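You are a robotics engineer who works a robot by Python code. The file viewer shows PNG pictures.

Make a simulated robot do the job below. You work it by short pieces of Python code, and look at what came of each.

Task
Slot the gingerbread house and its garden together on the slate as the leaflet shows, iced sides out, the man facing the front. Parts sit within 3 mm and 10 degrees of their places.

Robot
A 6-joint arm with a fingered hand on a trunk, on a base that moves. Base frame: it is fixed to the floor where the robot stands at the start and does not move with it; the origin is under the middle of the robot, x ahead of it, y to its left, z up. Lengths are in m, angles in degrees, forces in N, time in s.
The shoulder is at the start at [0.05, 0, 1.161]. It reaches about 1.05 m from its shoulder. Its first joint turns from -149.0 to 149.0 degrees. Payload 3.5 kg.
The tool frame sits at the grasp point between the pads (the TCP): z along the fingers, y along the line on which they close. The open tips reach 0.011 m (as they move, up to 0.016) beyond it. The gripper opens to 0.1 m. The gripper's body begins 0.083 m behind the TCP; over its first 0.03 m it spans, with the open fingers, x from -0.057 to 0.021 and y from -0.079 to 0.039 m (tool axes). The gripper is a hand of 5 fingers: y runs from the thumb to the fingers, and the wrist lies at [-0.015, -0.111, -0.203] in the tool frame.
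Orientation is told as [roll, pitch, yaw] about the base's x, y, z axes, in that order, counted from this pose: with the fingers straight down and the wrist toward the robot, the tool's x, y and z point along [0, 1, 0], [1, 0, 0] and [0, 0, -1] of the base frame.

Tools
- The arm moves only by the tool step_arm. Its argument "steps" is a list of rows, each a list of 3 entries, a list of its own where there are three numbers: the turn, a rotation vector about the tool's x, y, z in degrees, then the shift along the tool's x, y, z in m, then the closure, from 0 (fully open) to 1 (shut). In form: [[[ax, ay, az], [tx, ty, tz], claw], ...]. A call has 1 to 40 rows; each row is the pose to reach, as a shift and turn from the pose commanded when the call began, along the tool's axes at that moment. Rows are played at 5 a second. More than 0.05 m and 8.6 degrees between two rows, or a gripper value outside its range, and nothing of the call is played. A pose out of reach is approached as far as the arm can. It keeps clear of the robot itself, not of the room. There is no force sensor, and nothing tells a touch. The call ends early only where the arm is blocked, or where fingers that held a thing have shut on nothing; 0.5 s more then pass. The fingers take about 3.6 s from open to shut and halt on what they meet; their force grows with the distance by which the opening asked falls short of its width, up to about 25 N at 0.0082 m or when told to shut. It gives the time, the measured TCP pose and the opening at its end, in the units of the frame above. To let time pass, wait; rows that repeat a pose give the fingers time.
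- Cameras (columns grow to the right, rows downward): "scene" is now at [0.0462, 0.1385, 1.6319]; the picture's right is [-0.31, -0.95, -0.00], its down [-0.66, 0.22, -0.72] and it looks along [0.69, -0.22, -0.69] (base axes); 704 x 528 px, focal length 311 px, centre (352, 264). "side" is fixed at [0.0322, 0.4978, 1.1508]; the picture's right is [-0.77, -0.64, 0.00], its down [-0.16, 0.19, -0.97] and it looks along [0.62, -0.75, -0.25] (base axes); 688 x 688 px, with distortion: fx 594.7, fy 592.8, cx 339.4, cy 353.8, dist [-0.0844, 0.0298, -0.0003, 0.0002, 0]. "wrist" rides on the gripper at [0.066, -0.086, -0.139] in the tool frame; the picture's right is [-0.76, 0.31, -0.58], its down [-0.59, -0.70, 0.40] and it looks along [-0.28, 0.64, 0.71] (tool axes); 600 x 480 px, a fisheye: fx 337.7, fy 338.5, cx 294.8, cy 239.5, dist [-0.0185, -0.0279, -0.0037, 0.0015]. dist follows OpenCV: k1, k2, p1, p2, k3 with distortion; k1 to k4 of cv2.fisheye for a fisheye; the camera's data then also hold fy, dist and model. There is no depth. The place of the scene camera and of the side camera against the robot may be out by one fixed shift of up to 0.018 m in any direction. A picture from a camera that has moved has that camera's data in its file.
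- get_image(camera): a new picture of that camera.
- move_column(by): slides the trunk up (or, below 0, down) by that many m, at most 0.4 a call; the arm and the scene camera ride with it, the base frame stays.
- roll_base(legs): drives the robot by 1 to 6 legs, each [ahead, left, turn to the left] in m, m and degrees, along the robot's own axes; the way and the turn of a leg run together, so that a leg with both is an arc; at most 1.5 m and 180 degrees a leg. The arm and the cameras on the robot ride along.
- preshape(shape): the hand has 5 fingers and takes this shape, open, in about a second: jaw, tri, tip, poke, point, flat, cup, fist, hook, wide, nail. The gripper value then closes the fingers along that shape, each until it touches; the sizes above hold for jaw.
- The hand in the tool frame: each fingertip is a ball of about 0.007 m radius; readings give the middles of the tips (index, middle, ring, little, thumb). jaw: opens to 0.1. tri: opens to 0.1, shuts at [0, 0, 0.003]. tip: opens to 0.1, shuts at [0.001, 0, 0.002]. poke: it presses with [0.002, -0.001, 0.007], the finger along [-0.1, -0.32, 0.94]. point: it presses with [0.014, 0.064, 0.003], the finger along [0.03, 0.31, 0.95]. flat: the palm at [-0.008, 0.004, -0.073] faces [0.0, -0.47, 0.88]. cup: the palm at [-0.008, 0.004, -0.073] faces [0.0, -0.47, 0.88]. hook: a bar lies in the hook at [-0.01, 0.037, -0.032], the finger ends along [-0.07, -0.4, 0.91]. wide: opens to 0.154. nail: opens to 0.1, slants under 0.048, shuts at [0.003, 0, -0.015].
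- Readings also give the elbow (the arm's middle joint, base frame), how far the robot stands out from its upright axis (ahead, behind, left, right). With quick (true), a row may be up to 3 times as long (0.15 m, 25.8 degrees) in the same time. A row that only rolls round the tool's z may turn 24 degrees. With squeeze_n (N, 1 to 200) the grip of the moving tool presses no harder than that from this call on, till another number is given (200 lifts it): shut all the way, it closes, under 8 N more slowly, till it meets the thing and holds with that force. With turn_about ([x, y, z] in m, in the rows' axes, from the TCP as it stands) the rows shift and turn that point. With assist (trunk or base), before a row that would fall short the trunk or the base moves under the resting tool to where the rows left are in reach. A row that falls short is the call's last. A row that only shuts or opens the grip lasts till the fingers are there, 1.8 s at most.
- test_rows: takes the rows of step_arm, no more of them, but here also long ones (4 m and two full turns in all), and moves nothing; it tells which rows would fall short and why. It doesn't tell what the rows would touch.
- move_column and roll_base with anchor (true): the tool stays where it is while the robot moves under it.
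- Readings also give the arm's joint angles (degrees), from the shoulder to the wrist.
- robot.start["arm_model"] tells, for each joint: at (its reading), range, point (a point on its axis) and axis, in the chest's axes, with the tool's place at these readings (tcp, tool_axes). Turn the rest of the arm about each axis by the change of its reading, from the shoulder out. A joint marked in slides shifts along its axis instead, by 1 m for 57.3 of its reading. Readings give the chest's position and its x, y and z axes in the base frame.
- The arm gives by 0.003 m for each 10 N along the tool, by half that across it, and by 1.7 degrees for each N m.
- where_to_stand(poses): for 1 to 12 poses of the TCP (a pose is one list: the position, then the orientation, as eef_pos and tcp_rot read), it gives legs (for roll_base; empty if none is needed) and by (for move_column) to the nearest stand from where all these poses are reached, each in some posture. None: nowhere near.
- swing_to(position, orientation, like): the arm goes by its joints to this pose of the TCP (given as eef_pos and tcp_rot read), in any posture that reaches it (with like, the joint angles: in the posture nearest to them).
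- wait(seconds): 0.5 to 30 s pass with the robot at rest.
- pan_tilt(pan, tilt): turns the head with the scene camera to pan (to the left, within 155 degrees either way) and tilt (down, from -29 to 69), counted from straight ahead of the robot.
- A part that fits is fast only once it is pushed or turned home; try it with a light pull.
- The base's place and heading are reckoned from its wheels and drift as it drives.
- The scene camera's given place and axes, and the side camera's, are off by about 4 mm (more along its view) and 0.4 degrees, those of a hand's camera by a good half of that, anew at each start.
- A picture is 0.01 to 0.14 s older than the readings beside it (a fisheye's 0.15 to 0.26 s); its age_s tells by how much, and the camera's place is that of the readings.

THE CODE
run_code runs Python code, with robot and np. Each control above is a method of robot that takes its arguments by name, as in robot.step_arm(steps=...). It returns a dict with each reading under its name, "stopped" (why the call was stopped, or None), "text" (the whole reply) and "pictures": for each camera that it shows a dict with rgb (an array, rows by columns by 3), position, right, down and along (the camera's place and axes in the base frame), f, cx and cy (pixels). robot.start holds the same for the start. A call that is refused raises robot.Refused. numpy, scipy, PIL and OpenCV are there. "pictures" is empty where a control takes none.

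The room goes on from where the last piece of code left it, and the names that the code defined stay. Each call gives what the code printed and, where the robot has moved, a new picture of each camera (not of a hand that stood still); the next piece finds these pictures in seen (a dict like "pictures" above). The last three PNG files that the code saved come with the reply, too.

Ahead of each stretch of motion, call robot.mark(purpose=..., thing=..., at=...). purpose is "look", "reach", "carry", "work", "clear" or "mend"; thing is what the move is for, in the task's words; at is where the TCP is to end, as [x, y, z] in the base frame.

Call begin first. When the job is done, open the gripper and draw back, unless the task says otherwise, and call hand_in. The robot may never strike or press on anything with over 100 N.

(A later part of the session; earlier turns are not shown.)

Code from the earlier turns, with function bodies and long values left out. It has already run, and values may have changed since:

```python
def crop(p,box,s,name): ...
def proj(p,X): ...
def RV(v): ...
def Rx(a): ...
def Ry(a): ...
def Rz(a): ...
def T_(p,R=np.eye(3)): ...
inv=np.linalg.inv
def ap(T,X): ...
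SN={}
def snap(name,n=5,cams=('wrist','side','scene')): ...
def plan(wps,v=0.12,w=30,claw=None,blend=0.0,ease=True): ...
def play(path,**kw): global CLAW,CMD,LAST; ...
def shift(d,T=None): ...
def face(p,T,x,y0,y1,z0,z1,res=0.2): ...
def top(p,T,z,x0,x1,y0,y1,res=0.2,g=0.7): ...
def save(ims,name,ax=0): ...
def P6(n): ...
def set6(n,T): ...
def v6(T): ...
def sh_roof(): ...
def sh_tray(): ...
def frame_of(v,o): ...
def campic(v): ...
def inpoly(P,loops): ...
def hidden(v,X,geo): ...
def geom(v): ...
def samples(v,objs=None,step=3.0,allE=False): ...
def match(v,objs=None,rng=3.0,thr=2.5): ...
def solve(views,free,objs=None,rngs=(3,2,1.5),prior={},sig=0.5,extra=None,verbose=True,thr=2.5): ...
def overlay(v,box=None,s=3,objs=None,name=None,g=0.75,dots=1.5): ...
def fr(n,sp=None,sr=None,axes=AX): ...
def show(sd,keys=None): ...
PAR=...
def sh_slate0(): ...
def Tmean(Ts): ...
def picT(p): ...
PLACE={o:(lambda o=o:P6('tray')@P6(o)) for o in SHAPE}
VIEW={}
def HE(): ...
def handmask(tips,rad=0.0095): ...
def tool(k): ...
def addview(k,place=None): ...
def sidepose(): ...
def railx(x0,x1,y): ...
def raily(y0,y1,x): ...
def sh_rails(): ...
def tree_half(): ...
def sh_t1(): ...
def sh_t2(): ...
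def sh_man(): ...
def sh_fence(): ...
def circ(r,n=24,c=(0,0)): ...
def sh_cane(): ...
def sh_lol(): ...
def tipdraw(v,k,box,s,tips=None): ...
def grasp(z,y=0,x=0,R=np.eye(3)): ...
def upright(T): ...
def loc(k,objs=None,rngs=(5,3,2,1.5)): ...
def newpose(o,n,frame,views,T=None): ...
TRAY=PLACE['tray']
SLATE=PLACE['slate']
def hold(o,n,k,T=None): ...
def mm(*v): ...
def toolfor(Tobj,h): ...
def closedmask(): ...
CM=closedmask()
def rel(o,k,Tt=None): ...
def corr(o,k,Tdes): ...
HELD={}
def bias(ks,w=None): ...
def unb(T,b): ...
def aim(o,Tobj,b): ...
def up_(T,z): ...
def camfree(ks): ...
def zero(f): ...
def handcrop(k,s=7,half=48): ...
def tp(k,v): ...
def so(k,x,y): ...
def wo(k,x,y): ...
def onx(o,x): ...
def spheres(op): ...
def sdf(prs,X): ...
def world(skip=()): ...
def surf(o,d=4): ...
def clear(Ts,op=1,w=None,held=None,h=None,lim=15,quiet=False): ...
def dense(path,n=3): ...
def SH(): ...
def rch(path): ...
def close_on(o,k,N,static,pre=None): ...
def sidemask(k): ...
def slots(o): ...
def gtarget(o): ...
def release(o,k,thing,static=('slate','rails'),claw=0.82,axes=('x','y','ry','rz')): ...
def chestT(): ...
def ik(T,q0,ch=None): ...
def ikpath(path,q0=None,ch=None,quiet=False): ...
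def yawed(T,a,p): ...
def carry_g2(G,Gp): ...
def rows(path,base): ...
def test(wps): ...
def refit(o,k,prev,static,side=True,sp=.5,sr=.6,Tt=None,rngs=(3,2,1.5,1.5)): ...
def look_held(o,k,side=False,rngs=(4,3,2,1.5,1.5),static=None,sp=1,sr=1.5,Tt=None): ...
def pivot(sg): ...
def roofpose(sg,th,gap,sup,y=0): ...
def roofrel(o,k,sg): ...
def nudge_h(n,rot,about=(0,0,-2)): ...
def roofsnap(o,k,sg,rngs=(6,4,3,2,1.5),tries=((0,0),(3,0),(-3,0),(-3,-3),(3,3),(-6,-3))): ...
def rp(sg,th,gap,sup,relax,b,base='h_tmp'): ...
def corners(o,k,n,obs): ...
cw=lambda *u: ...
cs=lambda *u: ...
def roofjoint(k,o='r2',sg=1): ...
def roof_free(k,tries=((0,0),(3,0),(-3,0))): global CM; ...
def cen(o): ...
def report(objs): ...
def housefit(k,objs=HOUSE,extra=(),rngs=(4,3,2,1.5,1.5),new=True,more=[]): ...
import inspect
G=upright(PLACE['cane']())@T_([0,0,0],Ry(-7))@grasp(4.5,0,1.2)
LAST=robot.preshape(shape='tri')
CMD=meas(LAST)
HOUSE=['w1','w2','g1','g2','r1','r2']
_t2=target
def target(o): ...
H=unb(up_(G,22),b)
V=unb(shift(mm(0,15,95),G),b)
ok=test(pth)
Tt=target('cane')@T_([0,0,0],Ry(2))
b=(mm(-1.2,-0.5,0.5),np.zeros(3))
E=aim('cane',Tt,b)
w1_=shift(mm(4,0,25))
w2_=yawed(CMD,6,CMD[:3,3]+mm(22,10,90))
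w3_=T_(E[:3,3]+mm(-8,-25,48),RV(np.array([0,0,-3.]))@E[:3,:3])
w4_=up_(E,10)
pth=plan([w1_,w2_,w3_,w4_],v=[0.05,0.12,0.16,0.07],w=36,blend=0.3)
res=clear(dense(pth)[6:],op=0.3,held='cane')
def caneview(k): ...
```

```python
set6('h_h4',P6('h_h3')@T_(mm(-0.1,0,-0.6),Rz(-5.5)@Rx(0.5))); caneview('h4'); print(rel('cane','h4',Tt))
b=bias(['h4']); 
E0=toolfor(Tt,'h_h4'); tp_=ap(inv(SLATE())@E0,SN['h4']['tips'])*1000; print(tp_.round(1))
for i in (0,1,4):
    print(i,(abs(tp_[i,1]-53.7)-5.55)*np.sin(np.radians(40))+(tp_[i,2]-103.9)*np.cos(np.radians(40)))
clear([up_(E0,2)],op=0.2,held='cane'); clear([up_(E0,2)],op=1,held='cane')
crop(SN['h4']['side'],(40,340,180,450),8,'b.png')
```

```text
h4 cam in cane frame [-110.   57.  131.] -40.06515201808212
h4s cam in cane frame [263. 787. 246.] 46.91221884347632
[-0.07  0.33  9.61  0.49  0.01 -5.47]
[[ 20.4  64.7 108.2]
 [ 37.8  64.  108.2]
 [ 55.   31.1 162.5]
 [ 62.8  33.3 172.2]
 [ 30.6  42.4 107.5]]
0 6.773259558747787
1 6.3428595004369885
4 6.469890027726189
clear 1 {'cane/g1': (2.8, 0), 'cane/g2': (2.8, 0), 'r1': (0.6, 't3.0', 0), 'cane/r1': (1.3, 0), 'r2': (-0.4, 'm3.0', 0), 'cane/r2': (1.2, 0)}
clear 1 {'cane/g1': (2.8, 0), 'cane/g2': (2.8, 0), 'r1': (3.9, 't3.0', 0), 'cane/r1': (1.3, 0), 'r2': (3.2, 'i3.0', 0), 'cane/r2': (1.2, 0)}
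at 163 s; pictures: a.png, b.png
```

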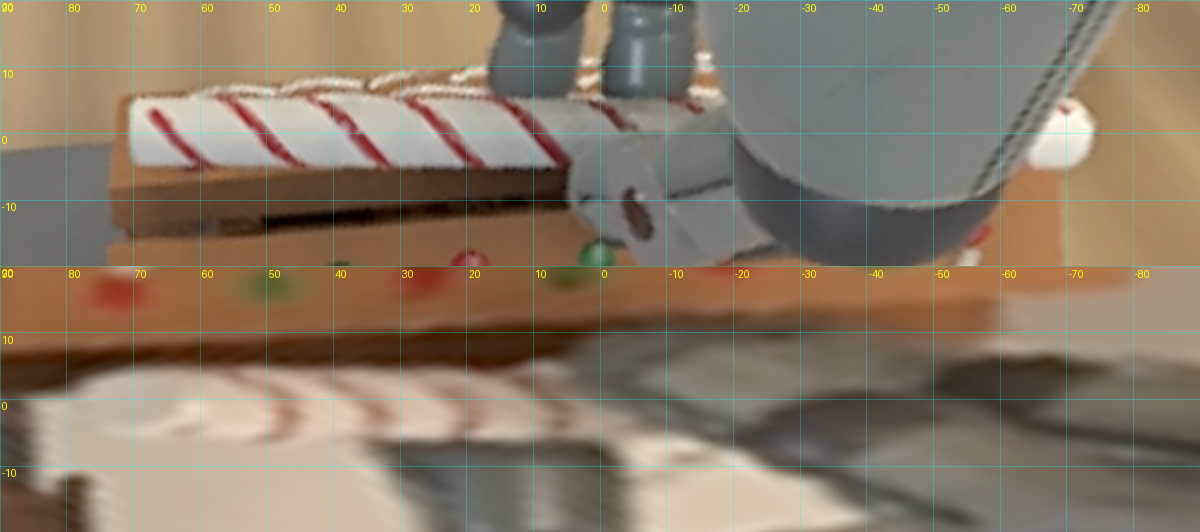

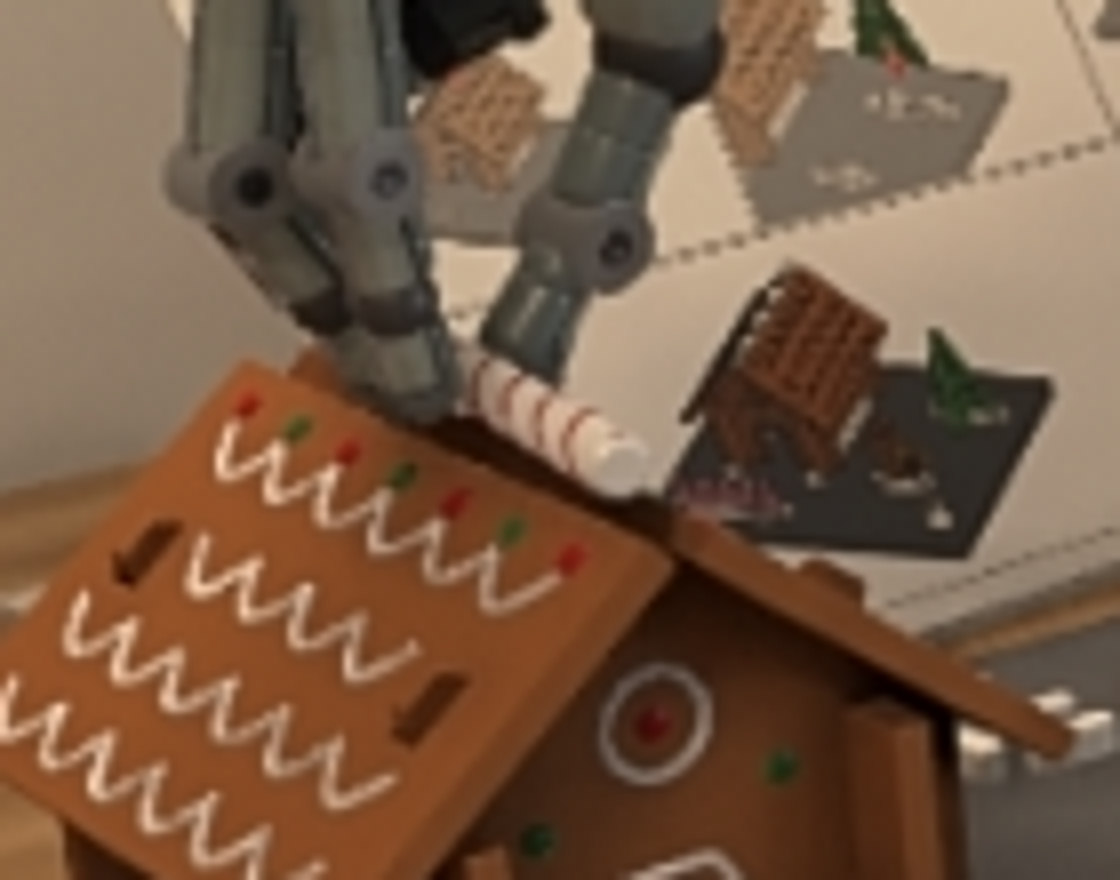

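```python
E=aim('cane',Tt,b)
pth=plan([up_(E,6),up_(E,1.8)],v=[0.015,0.01],w=15,blend=0.1); assert test(pth)
play(pth); print(LAST['fingertips'])
def look_cane(k):
    snap(k); addview(k); VIEW[k]['mask']=CM; set6('h_'+k,P6(HELD['cane'])); hold('cane','h_'+k,k); HELD['cane']='h_'+k; VIEW[k+'s']['mask']=sidemask(k)
    loc(k,objs=['slate','rails']+HOUSE); print(rel('cane',k,Tt)); caneview(k); crop(SN[k]['side'],(40,340,180,450),8,'b.png')
look_cane('h5')
```

```text
every row is in reach
t 164.6 pos [0.7723, 0.1186, 0.9237] rot [-0.3, -4.9, 93.1] err mm [-1.1 -1.8  1.7] deg [-0.19  0.21 -0.04] gap 0.0113 q [0.7, 82.8, 0.0, 15.2, 42.1, -87.0, -97.9] chest 1.2097 stopped None
[[0.0082, 0.0128, 0.0032], [-0.0091, 0.0103, 0.0031], [-0.0233, -0.0192, -0.0539], [-0.0314, -0.017, -0.0633], [0.0003, -0.0104, 0.0019]]
h5:675/0.23
h5 vis-meas [-0.92  0.59 -2.02  0.2   0.02  0.13] vis-cmd [-2.06 -1.18 -0.35  0.02  0.23  0.09]
[-1.14  0.52  0.71  0.24 -0.02  0.07]
h5 cam in cane frame [-110.   57.  131.] -40.065152018082074
h5s cam in cane frame [339. 757. 258.] 52.684551464474204
at 165 s; pictures: scene, wrist, side, a.png, b.png
```

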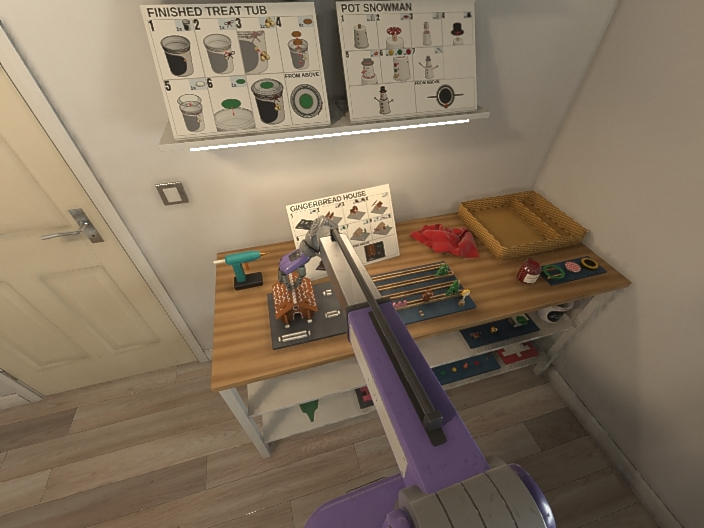

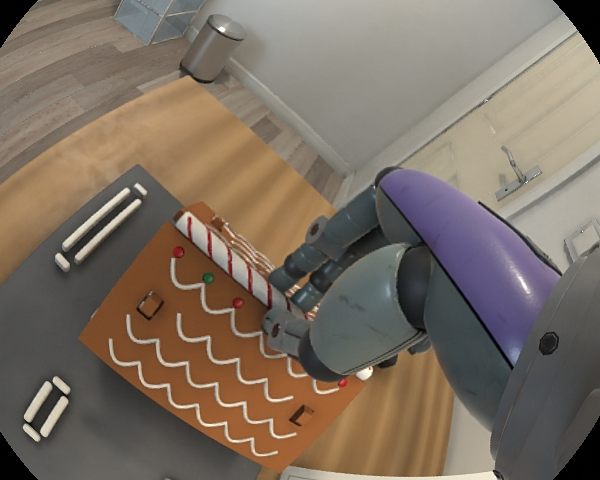

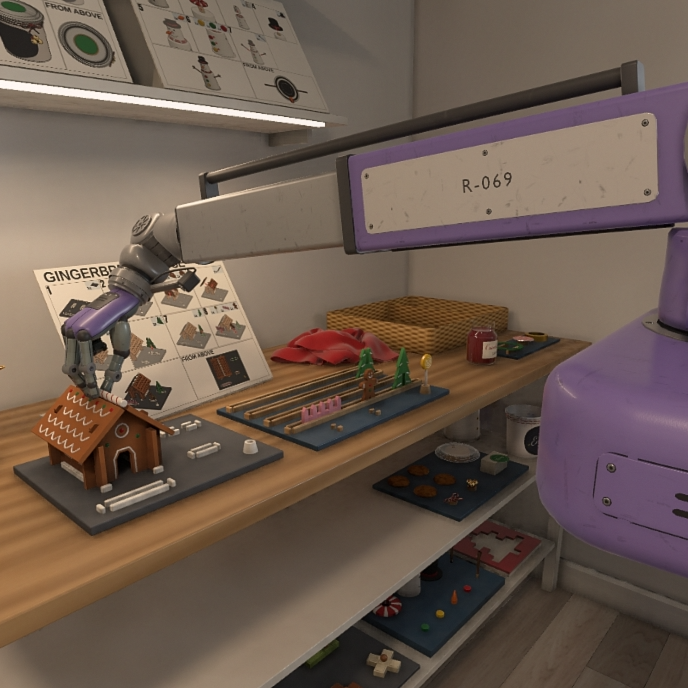

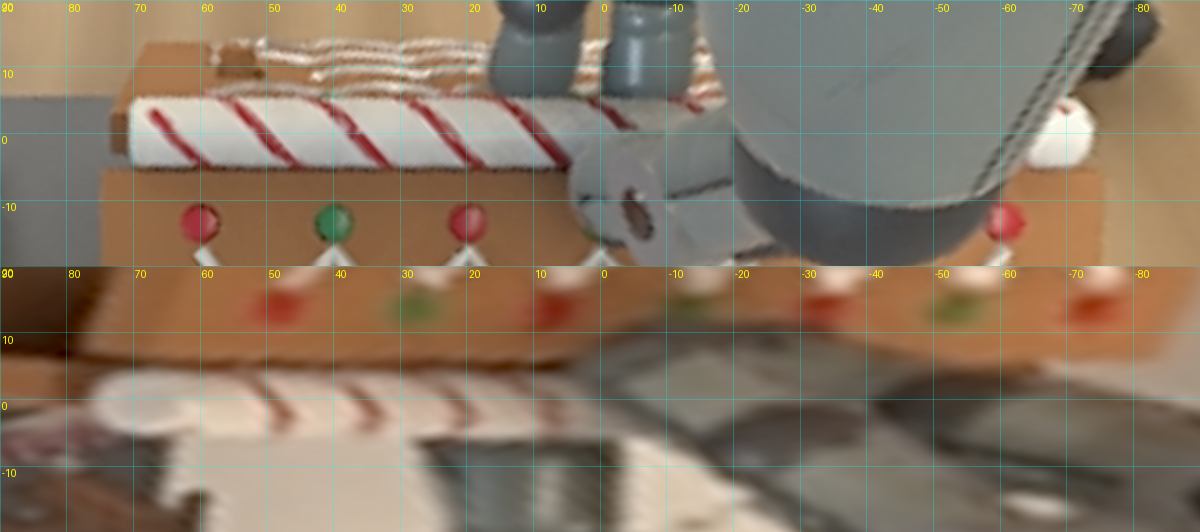

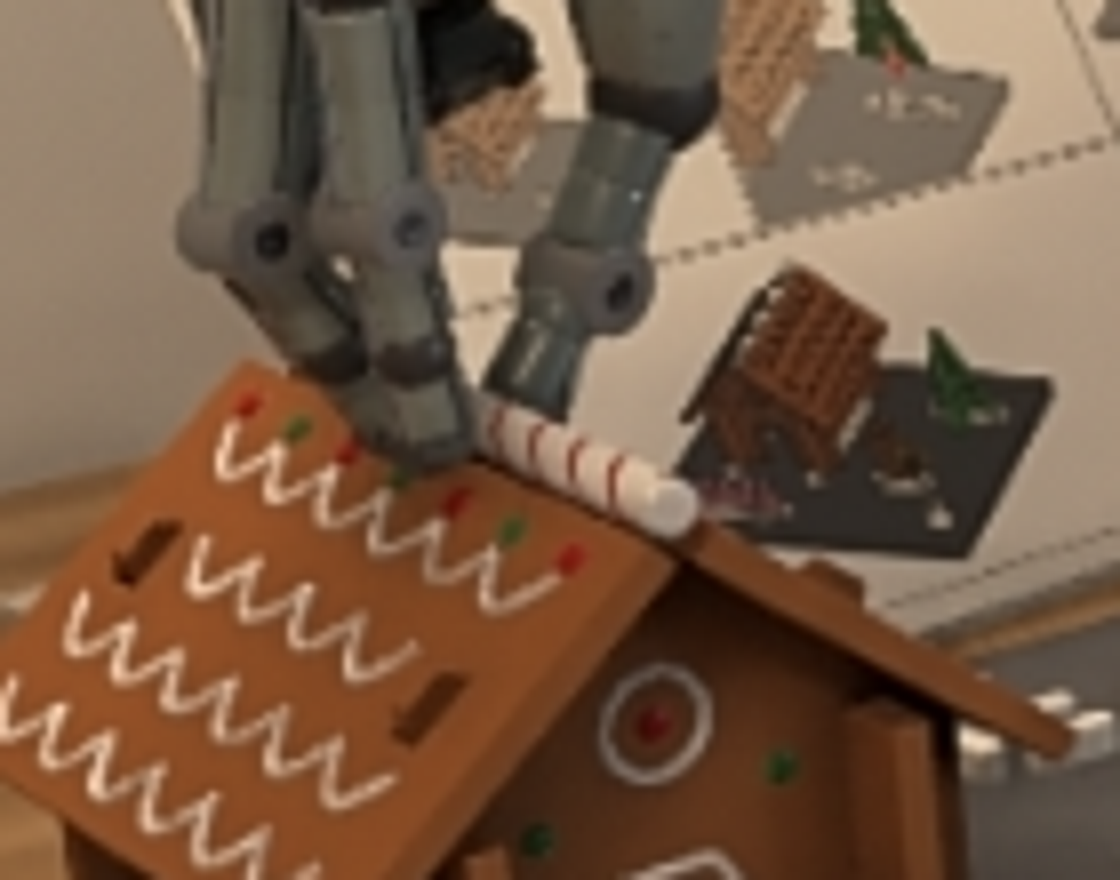

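```python
robot.mark(purpose='clear',thing='candy cane',at=(CMD[:3,3]+[0,0,.04]).tolist())
play([(CMD,0.8)]); print(LAST['fingertips'])
snap('h6'); newpose('cane','p_cane',SLATE,[],target('cane')); addview('h6'); VIEW['h6s']['mask']=sidemask('h6'); loc('h6',objs=['slate','rails']+HOUSE); caneview('h6')
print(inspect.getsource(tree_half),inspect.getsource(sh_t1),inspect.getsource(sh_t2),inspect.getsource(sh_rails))
for o in ['t1','t2','lol','man','fence']:
    T=PLACE[o](); print(o,v6(inv(TRAY())@T))
    l=[]
    for k in VIEW:
        if k.endswith('s') or k=='s0': continue
        p=campic(k); X=ap(T,mm(0,0,35 if o!='lol' else 0)); u=proj(p,X)[0]
        if 0<u[0]<599 and 0<u[1]<479 and not VIEW[k]['mask'][int(u[1]),int(u[0])]: l.append((k,u.round(0).tolist(),(ap(inv(T),p['position'])*1000).round(0).tolist()))
    print(sorted(l,key=lambda x:np.linalg.norm(x[2]))[:6])
```

```text
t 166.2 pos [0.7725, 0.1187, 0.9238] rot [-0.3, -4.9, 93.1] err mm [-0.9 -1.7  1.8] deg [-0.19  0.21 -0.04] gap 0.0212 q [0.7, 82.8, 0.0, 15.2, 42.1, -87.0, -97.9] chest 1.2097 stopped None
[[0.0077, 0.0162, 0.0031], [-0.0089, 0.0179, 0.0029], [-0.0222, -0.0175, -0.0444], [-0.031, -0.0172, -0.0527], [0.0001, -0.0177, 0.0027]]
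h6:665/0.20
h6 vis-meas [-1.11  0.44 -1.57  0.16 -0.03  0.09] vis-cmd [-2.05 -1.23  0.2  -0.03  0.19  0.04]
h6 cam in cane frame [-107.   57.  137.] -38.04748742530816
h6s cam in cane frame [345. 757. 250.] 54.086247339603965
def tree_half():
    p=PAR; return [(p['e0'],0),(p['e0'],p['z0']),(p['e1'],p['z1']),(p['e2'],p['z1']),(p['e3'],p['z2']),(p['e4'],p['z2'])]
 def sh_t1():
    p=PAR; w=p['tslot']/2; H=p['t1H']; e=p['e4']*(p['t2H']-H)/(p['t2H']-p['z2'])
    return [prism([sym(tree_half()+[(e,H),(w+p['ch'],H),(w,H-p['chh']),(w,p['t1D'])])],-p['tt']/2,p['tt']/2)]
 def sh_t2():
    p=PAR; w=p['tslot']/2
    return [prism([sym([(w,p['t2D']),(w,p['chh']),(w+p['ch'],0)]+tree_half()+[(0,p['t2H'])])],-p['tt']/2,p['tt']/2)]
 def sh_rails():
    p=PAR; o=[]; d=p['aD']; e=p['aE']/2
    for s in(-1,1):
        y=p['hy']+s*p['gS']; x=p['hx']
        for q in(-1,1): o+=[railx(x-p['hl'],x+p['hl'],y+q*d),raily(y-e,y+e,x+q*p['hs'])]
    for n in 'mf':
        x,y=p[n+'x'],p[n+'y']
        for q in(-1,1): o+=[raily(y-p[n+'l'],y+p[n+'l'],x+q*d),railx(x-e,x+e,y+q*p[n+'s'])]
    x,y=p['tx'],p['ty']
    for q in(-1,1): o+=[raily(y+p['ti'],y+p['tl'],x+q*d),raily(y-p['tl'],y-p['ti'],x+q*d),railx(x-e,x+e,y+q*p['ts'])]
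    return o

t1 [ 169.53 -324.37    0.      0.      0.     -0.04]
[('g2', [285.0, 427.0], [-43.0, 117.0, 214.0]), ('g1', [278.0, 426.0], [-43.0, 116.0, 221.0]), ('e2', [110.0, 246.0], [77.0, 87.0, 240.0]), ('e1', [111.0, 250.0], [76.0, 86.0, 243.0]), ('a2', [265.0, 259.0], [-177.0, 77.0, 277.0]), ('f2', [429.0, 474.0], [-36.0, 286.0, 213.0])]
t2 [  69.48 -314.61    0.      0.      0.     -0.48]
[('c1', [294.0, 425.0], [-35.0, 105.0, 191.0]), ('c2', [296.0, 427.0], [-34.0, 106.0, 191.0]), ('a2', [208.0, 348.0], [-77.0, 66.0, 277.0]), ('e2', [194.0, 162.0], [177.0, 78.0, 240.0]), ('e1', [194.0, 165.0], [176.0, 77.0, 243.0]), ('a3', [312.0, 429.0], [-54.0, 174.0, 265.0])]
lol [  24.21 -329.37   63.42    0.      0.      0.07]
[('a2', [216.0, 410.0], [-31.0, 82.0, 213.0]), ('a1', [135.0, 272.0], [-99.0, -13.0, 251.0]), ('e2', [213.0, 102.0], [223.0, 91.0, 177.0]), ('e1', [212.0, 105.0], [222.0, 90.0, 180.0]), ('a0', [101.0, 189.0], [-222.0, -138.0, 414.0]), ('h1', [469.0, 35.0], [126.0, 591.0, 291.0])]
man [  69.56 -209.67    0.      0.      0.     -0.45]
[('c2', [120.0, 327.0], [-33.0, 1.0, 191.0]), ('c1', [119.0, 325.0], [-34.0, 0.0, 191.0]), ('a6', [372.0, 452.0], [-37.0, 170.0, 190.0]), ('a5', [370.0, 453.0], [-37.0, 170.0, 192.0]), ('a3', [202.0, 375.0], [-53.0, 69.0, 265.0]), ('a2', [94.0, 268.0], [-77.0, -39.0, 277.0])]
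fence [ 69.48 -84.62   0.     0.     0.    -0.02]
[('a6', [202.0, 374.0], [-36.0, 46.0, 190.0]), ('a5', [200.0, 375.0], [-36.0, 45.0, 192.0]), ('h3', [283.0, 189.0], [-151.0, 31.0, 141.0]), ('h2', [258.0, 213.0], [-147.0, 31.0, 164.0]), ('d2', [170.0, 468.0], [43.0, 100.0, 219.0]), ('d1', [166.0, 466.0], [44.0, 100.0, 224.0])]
at 166 s; pictures: scene, wrist, side, a.png
```

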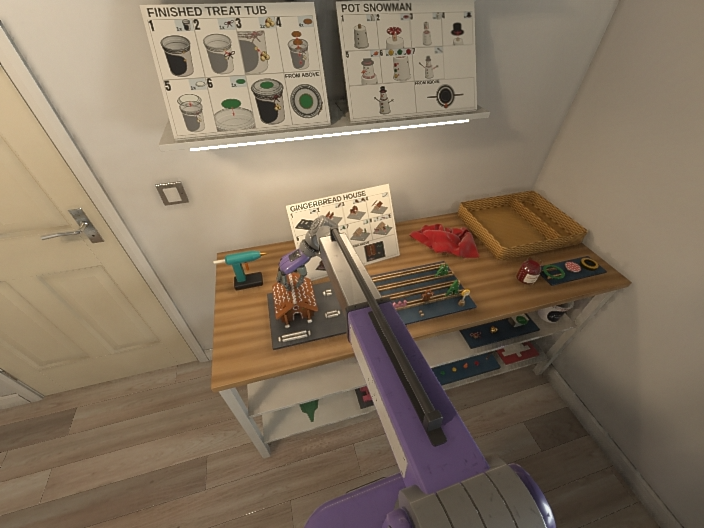

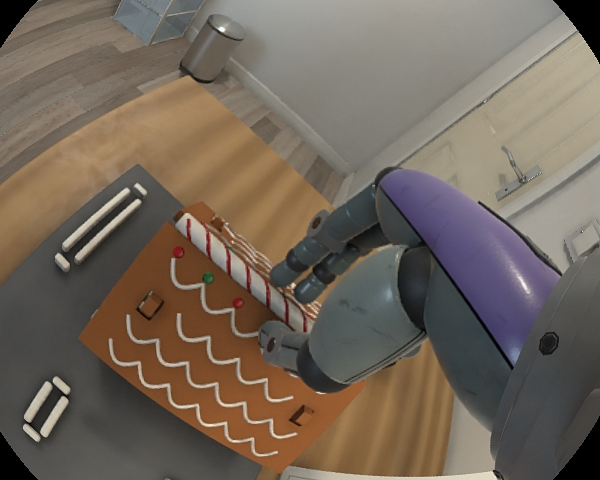

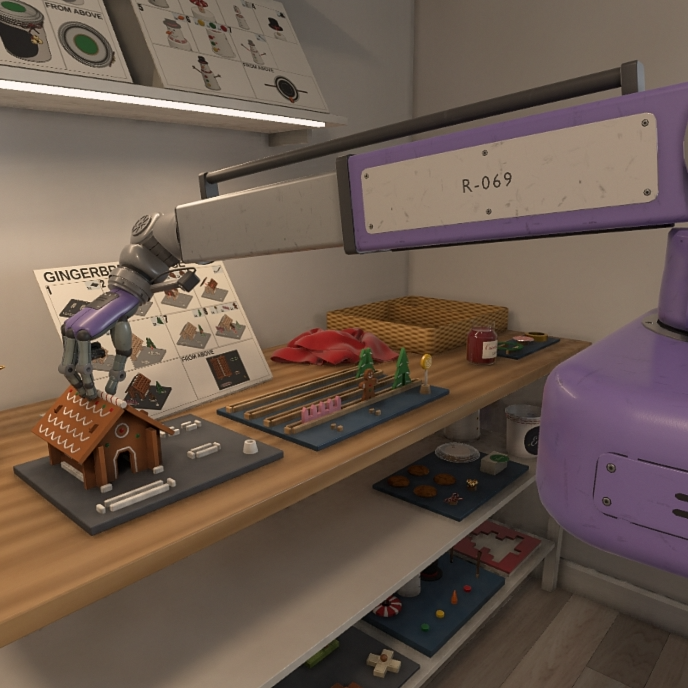

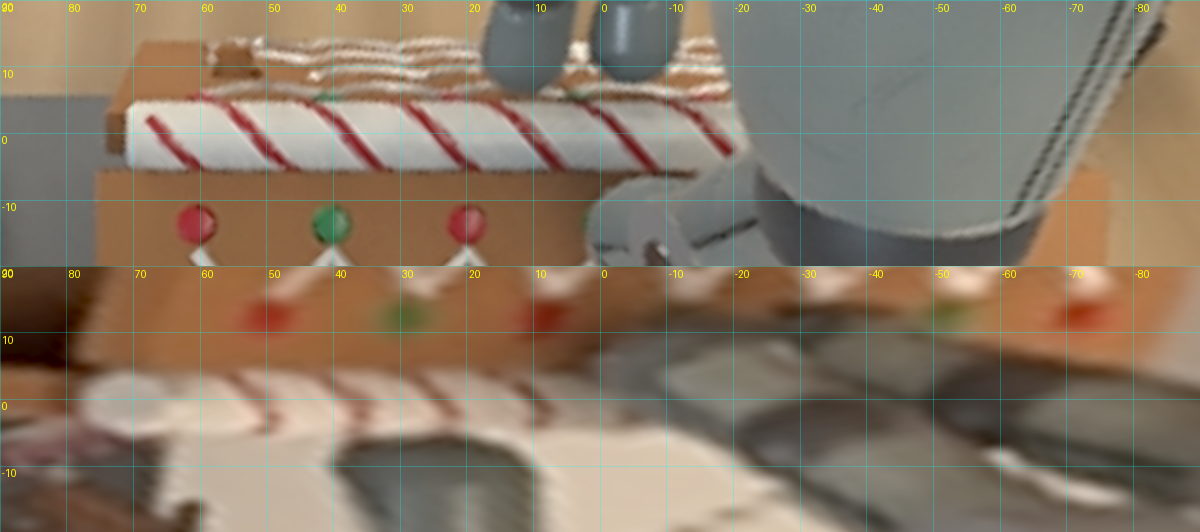

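```python
set6('p_cane',P6('p_cane')@T_(mm(0,1,0)))
r1_=[face(campic(k),PLACE['t1'](),x,40,-40,0,95,res=0.2) for k,x in [('a2',-3.3),('h6s',-3.3),('e2',3.3)]]
r2_=[face(campic(k),PLACE['t2'](),x,40,-40,0,95,res=0.2) for k,x in [('a1',-3.3),('h6s',-3.3),('e2',3.3)]]
save([np.concatenate(r1_,1),np.concatenate(r2_,1)],'a.png')
crop(SN['h2']['wrist'],(280,0,480,160),6,'b.png')
```

```text
at 166 s; pictures: a.png, b.png
```

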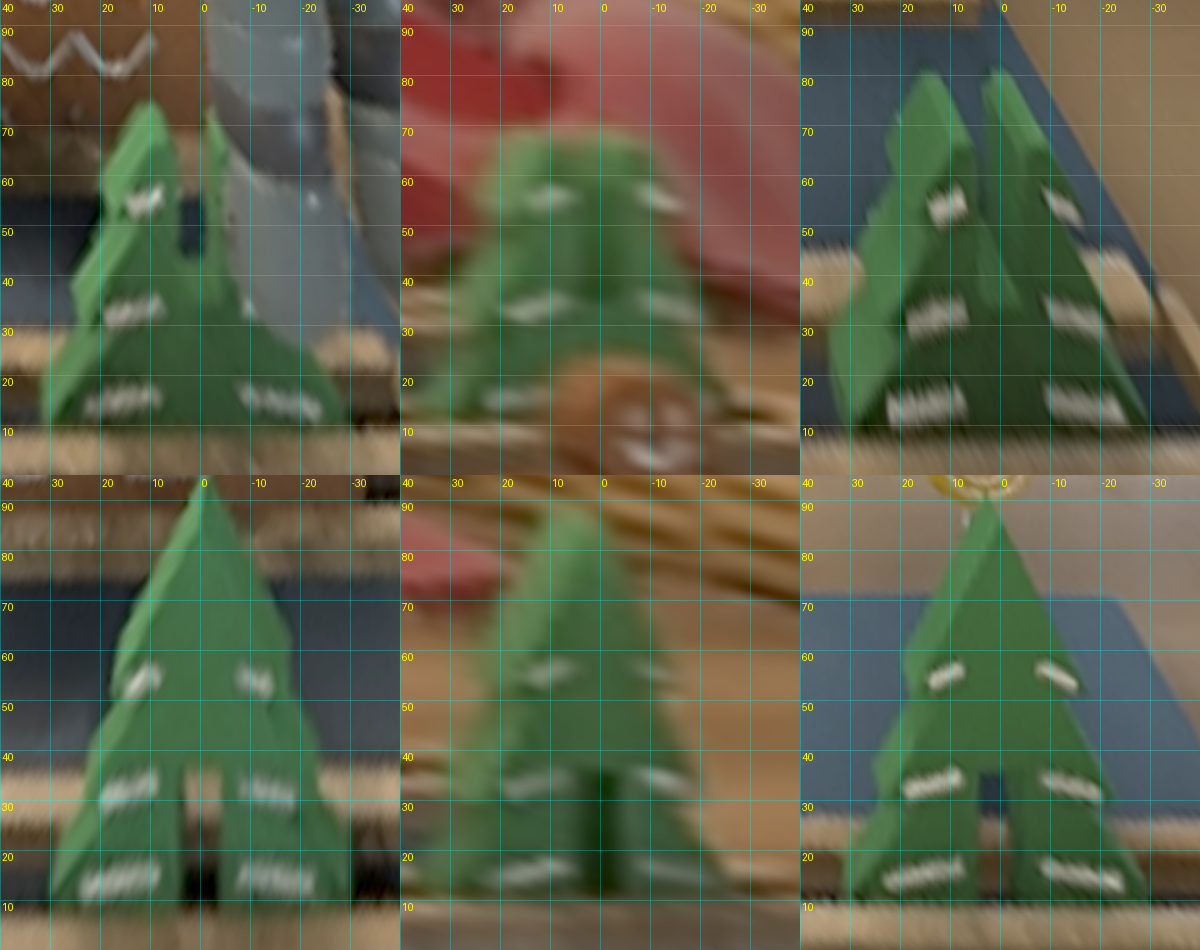

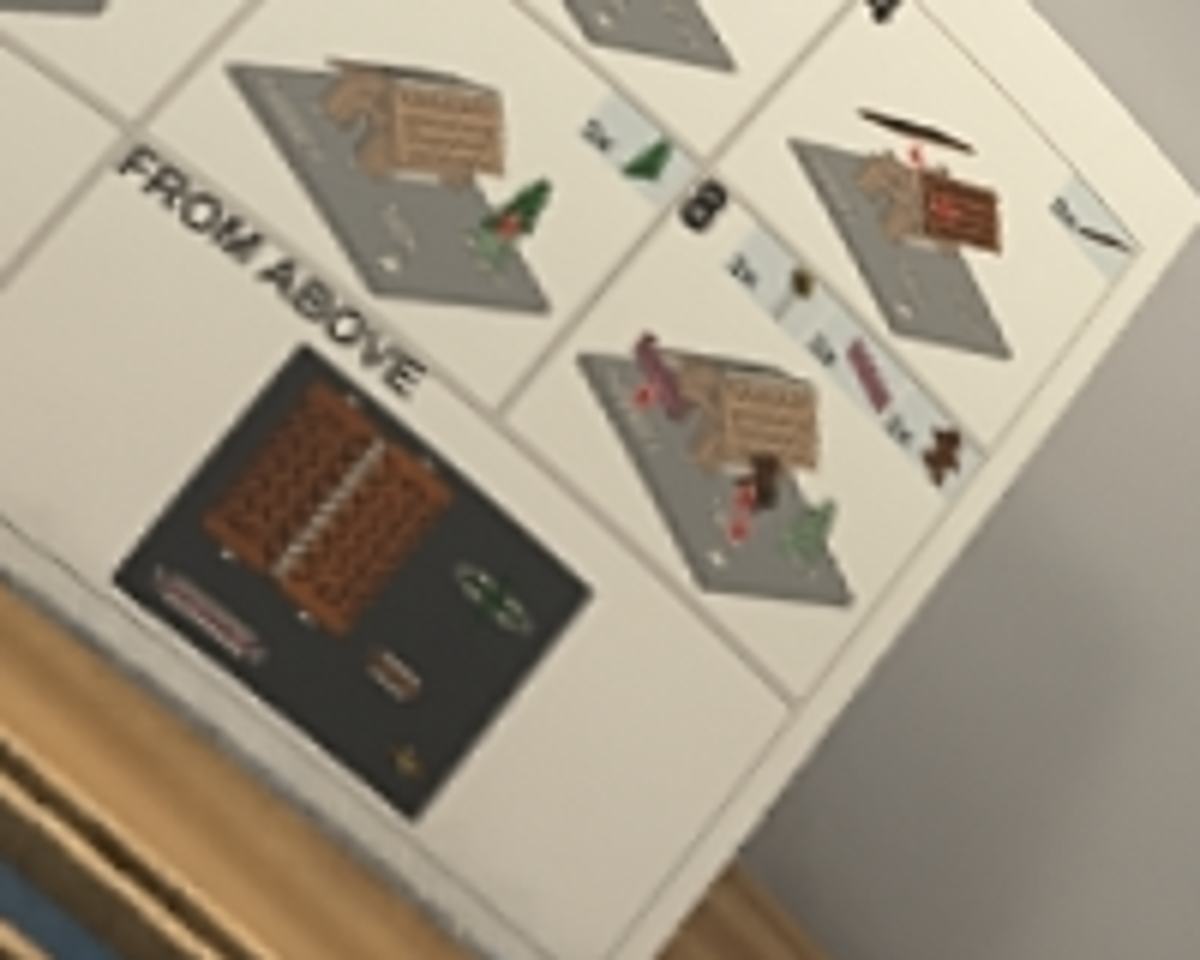

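```python
G=upright(PLACE['t1']())@grasp(60,0,0.3)
b=(mm(0.2,-0.8,0.6),np.zeros(3)); Gc=unb(G,b)
w1_=up_(CMD,22); w2_=yawed(CMD,-6,CMD[:3,3]+mm(-8,-25,48)); w3_=yawed(Gc,2,Gc[:3,3]+mm(0,14,62)); w4_=up_(Gc,24)
pth=plan([w1_,w2_,w3_,w4_,Gc],v=[0.07,0.12,0.2,0.1,0.05],w=36,blend=0.3); rch(pth); ikpath(pth); res=clear(dense(pth),op=1.2); assert test(pth) and all(v[0]>2 for v in res.values())
robot.mark(purpose='reach',thing='tree half with the slot on top',at=G[:3,3].tolist())
play(pth); print(LAST['fingertips'])
snap('i1'); addview('i1'); VIEW['i1s']['mask']=sidemask('i1'); loc('i1',objs=['tray','slate','rails','fence','man'])
print((ap(inv(PLACE['t1']())@tool('i1'),SN['i1']['tips'])*1000).round(1))
overlay('i1',(200,220,380,380),6,objs=['t1'],name='a.png')
```

```text
L 0.684 0.756 j5 51.4 87.3 n 22
end q [ 38.7  79.4  15.9  27.3 -51.4 -48.2] margin [108.3  41.4   3.1 121.8  27.7  74.2] maxstep 4.3
clear 66 {'r1': (5.7, 't3.0', 0), 'r2': (5.2, 'i3.0', 0), 't1': (6.9, 'i3.0', 61), 'cane': (4.7, 'i3.0', 0)}
every row is in reach
t 171.6 pos [0.7457, -0.4538, 0.8661] rot [0.0, -0.2, -2.2] err mm [ 0.1 -1.6 -1.7] deg [-0.01 -0.2   0.15] gap 0.0182 q [38.7, 79.4, 0.0, 15.9, 27.5, -51.3, -48.3] chest 1.2092 stopped None
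[[0.0077, 0.018, 0.0039], [-0.0089, 0.0179, 0.0029], [-0.0232, -0.0163, -0.0414], [-0.0332, -0.0155, -0.0489], [0.0001, -0.0177, 0.0027]]
i1:187/0.10
i1 vis-meas [ 0.28 -1.02  1.18  0.29 -0.25  0.14] vis-cmd [ 0.34 -2.58 -0.49  0.28 -0.45  0.29]
[[ 18.5   6.   55.2]
 [ 18.5 -10.6  56.1]
 [-16.  -25.3 100.1]
 [-15.2 -35.3 107.5]
 [-17.2  -1.7  56.1]]
at 172 s; pictures: scene, wrist, side, a.png
```

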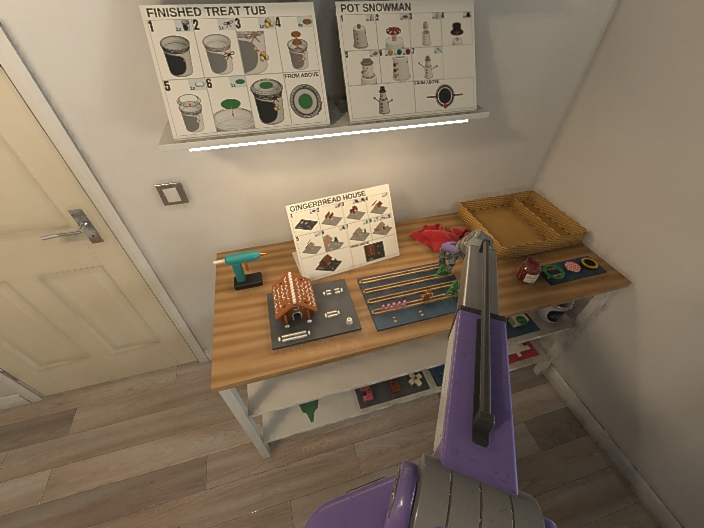

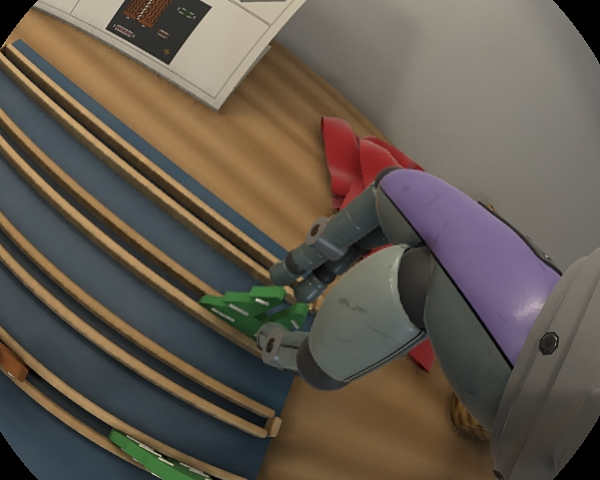

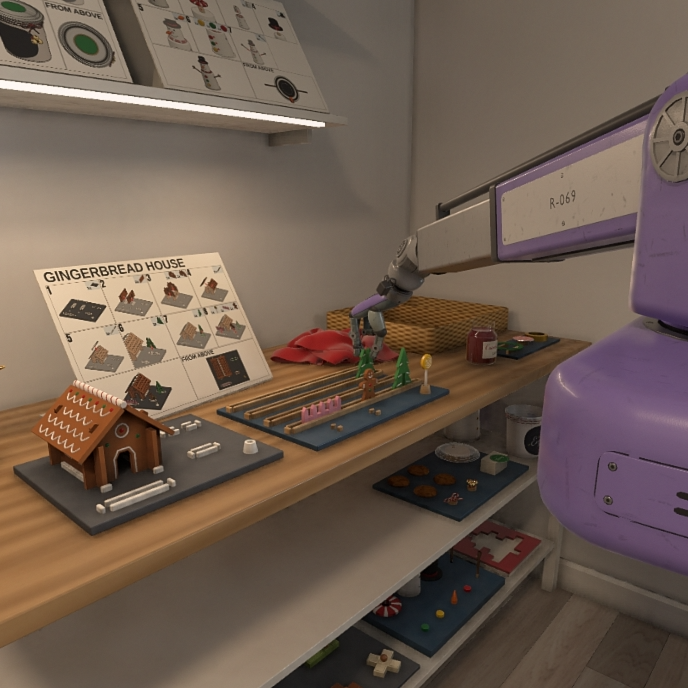

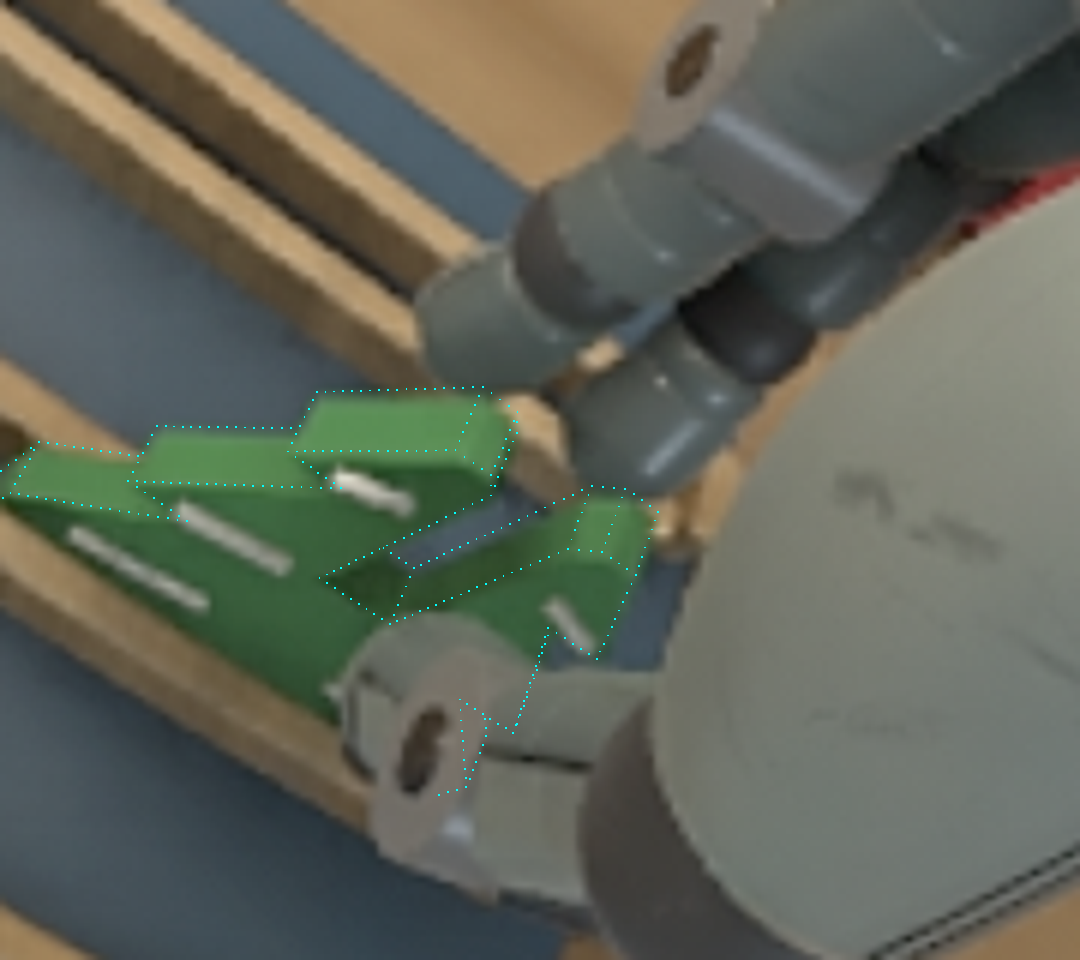

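```python
close_on('t1','i2',6,['tray','t2','man'],pre=mm(0,1.8,0.3))
print((ap(inv(VIEW['i2']['objs']['t1']())@tool('i2'),SN['i2']['tips'])*1000).round(1))
overlay('i2',(190,220,370,380),6,objs=['t1'],name='a.png')
```

```text
t 173.3 pos [0.7442, -0.4541, 0.8673] rot [0.0, -0.2, -2.2] err mm [-1.4 -3.7 -0.8] deg [-0.01 -0.2   0.15] gap 0.0012 q [38.6, 79.5, 0.0, 15.8, 27.4, -51.3, -48.2] chest 1.2092 stopped None
[[0.0085, 0.008, 0.0029], [-0.0084, 0.0073, 0.0036], [-0.0223, -0.0186, -0.0464], [-0.0313, -0.0176, -0.0559], [0.0001, -0.0091, 0.0027]]
i2:320/0.17
i2 vis-meas [ 1.07  2.5   0.72  0.17 -0.36  0.08] vis-cmd [-0.36 -1.16 -0.06  0.16 -0.56  0.23]
i2:83/0.24
h_i2.x=-0.32(0.53), h_i2.y=-1.07(0.24), h_i2.z=-58.67(1.01), h_i2.rx=-0.09(0.36), h_i2.ry=0.25(0.42), h_i2.rz=0.04(0.68)
moved [-0.07  0.53  0.96  0.09 -0.3   0.27]
[[  8.1   9.5  55.8]
 [  7.4  -7.4  55.1]
 [-18.8 -21.4 105. ]
 [-17.8 -30.4 114.5]
 [ -9.    1.1  55.9]]
at 173 s; pictures: scene, wrist, side, a.png
```

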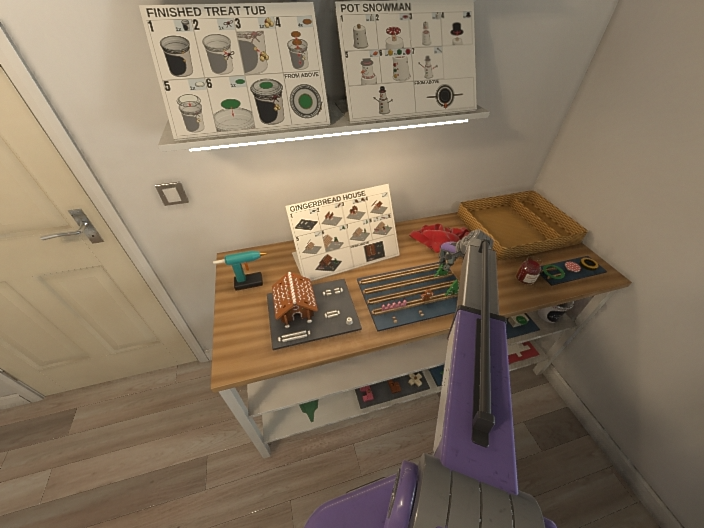

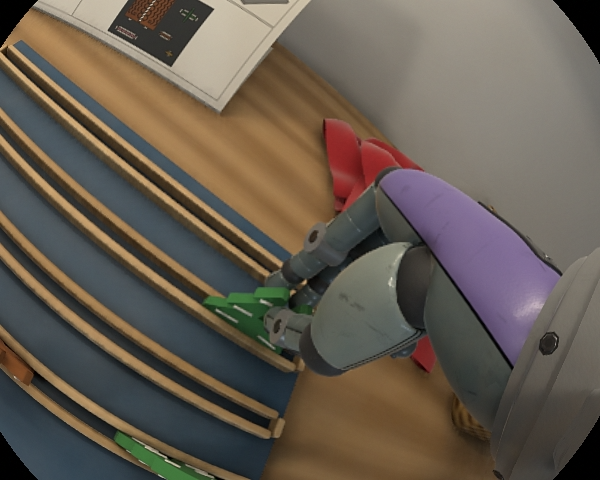

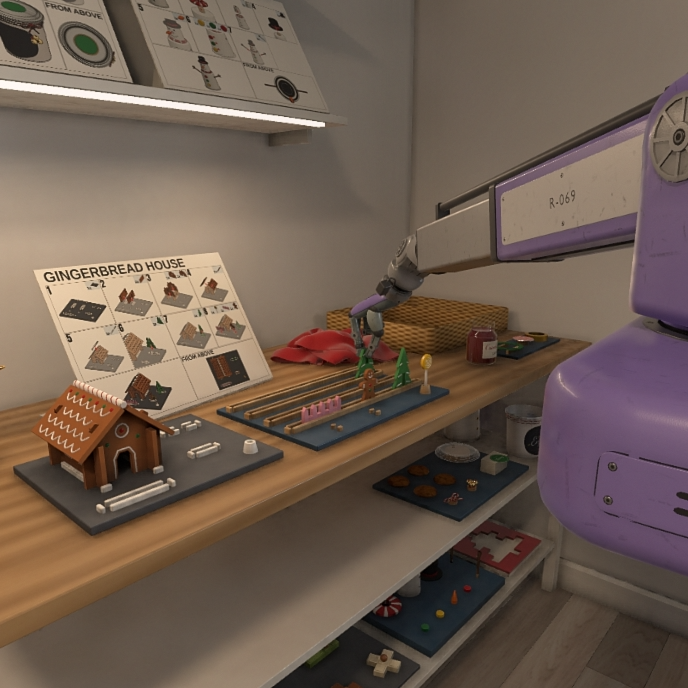

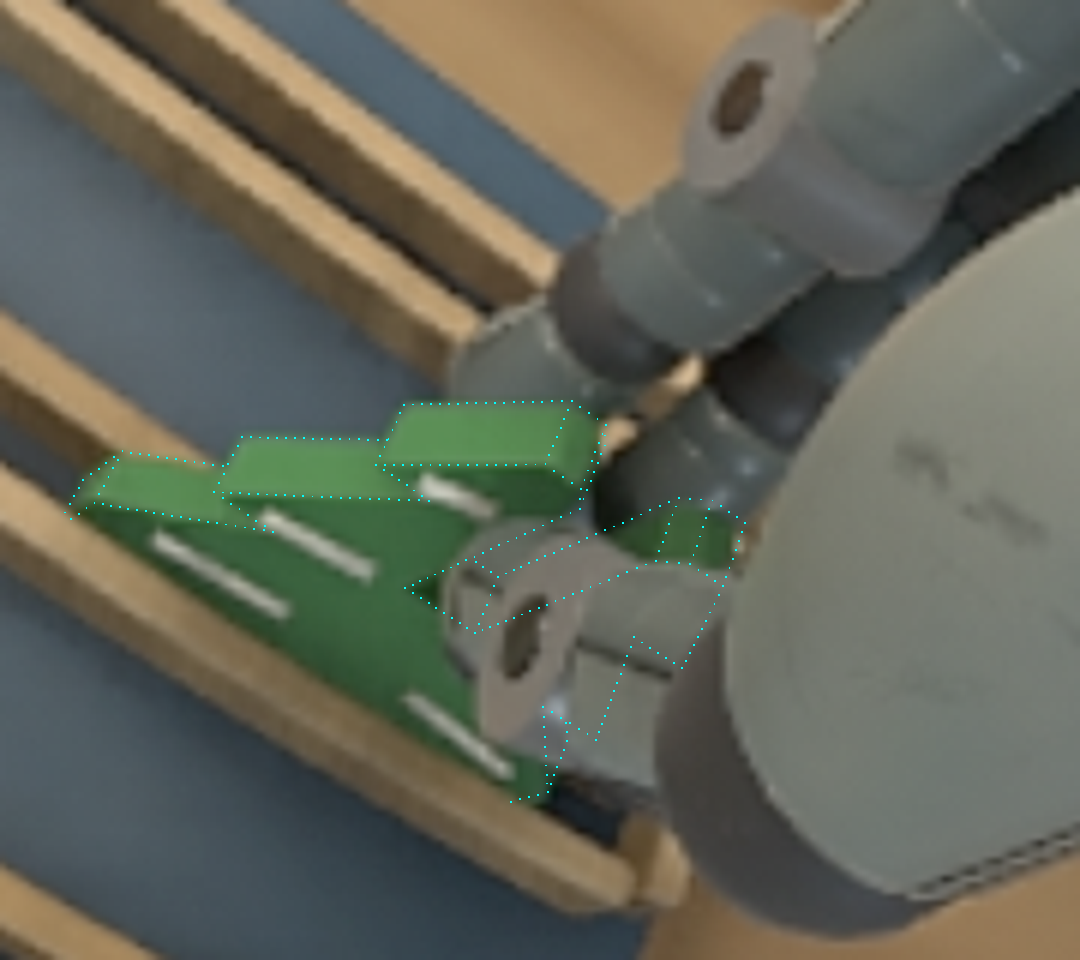

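```python
set6('h_i2',P6('h_i2')@T_(mm(0.2,-0.3,-0.8)))
Tt=target('t1'); b=(mm(-1.2,-0.8,0.4),np.zeros(3)); E=aim('t1',Tt,b)
pth=plan([up_(CMD,22),shift(mm(2,25,42)),shift(mm(-2,-22,42),E),up_(E,26),up_(E,14)],v=[0.05,0.12,0.2,0.09,0.04],w=36,blend=0.25); rch(pth); ikpath(pth); res=clear(dense(pth)[9:],op=0,held='t1'); assert test(pth) and all(v[0]>3 for v in res.values())
robot.mark(purpose='carry',thing='tree half with the slot on top',at=E[:3,3].tolist())
play(pth); print(LAST['fingertips'])
ST=['slate','rails']+HOUSE
look_held('t1','i3',side=True,static=ST+['tray'],sp=0.7,sr=2)
def views2(k,o,extra=()):
    for v,n,h,s in((k,'a.png',75,6.5),(k+'s','b.png',55,8)):
        u=proj(campic(v),ap(VIEW[k]['objs'][o](),mm(0,0,20 if o!='lol' else -40)))[0].astype(int)
        overlay(v,(u[0]-h,u[1]-h,u[0]+h,u[1]+h),s,objs=[o]+list(extra),name=n)
views2('i3','t1',['rails'])
```

```text
L 0.639 0.754 j5 41.7 52.8 n 18
end q [  2.9  79.    9.4   0.3 -41.7  -0.3] margin [108.6  41.    3.3 137.1  62.2 124.3] maxstep 4.8
clear 45 {'t1/slate': (13.6, 44), 't1/rails': (5.1, 44)}
every row is in reach
t 178.0 pos [0.7953, -0.0235, 0.8818] rot [0.3, -0.4, -2.9] err mm [-1.2 -1.9 -1.9] deg [ 0.2  -0.16 -0.13] gap 0.0004 q [3.2, 78.9, 0.0, 9.3, 0.7, -41.6, -0.6] chest 1.2087 stopped None
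[[0.0085, 0.008, 0.0029], [-0.0084, 0.0073, 0.0036], [-0.0228, -0.0198, -0.0533], [-0.0317, -0.0168, -0.0619], [0.0001, -0.0091, 0.0027]]
i3:673/0.22
i3 vis-meas [0.59 1.75 0.28 0.05 0.12 0.24] vis-cmd [-0.65 -0.12 -1.6   0.26 -0.04  0.11]
i3:111/0.24 i3s:38/0.31
h_i3.x=0.44(0.15), h_i3.y=-1.32(0.21), h_i3.z=-59.05(0.30), h_i3.rx=-0.34(0.22), h_i3.ry=-1.72(0.13), h_i3.rz=-2.81(0.24)
rel [ 1.1   1.02 12.42  0.03 -1.98 -2.75]
at 178 s; pictures: scene, wrist, side, a.png, b.png
```

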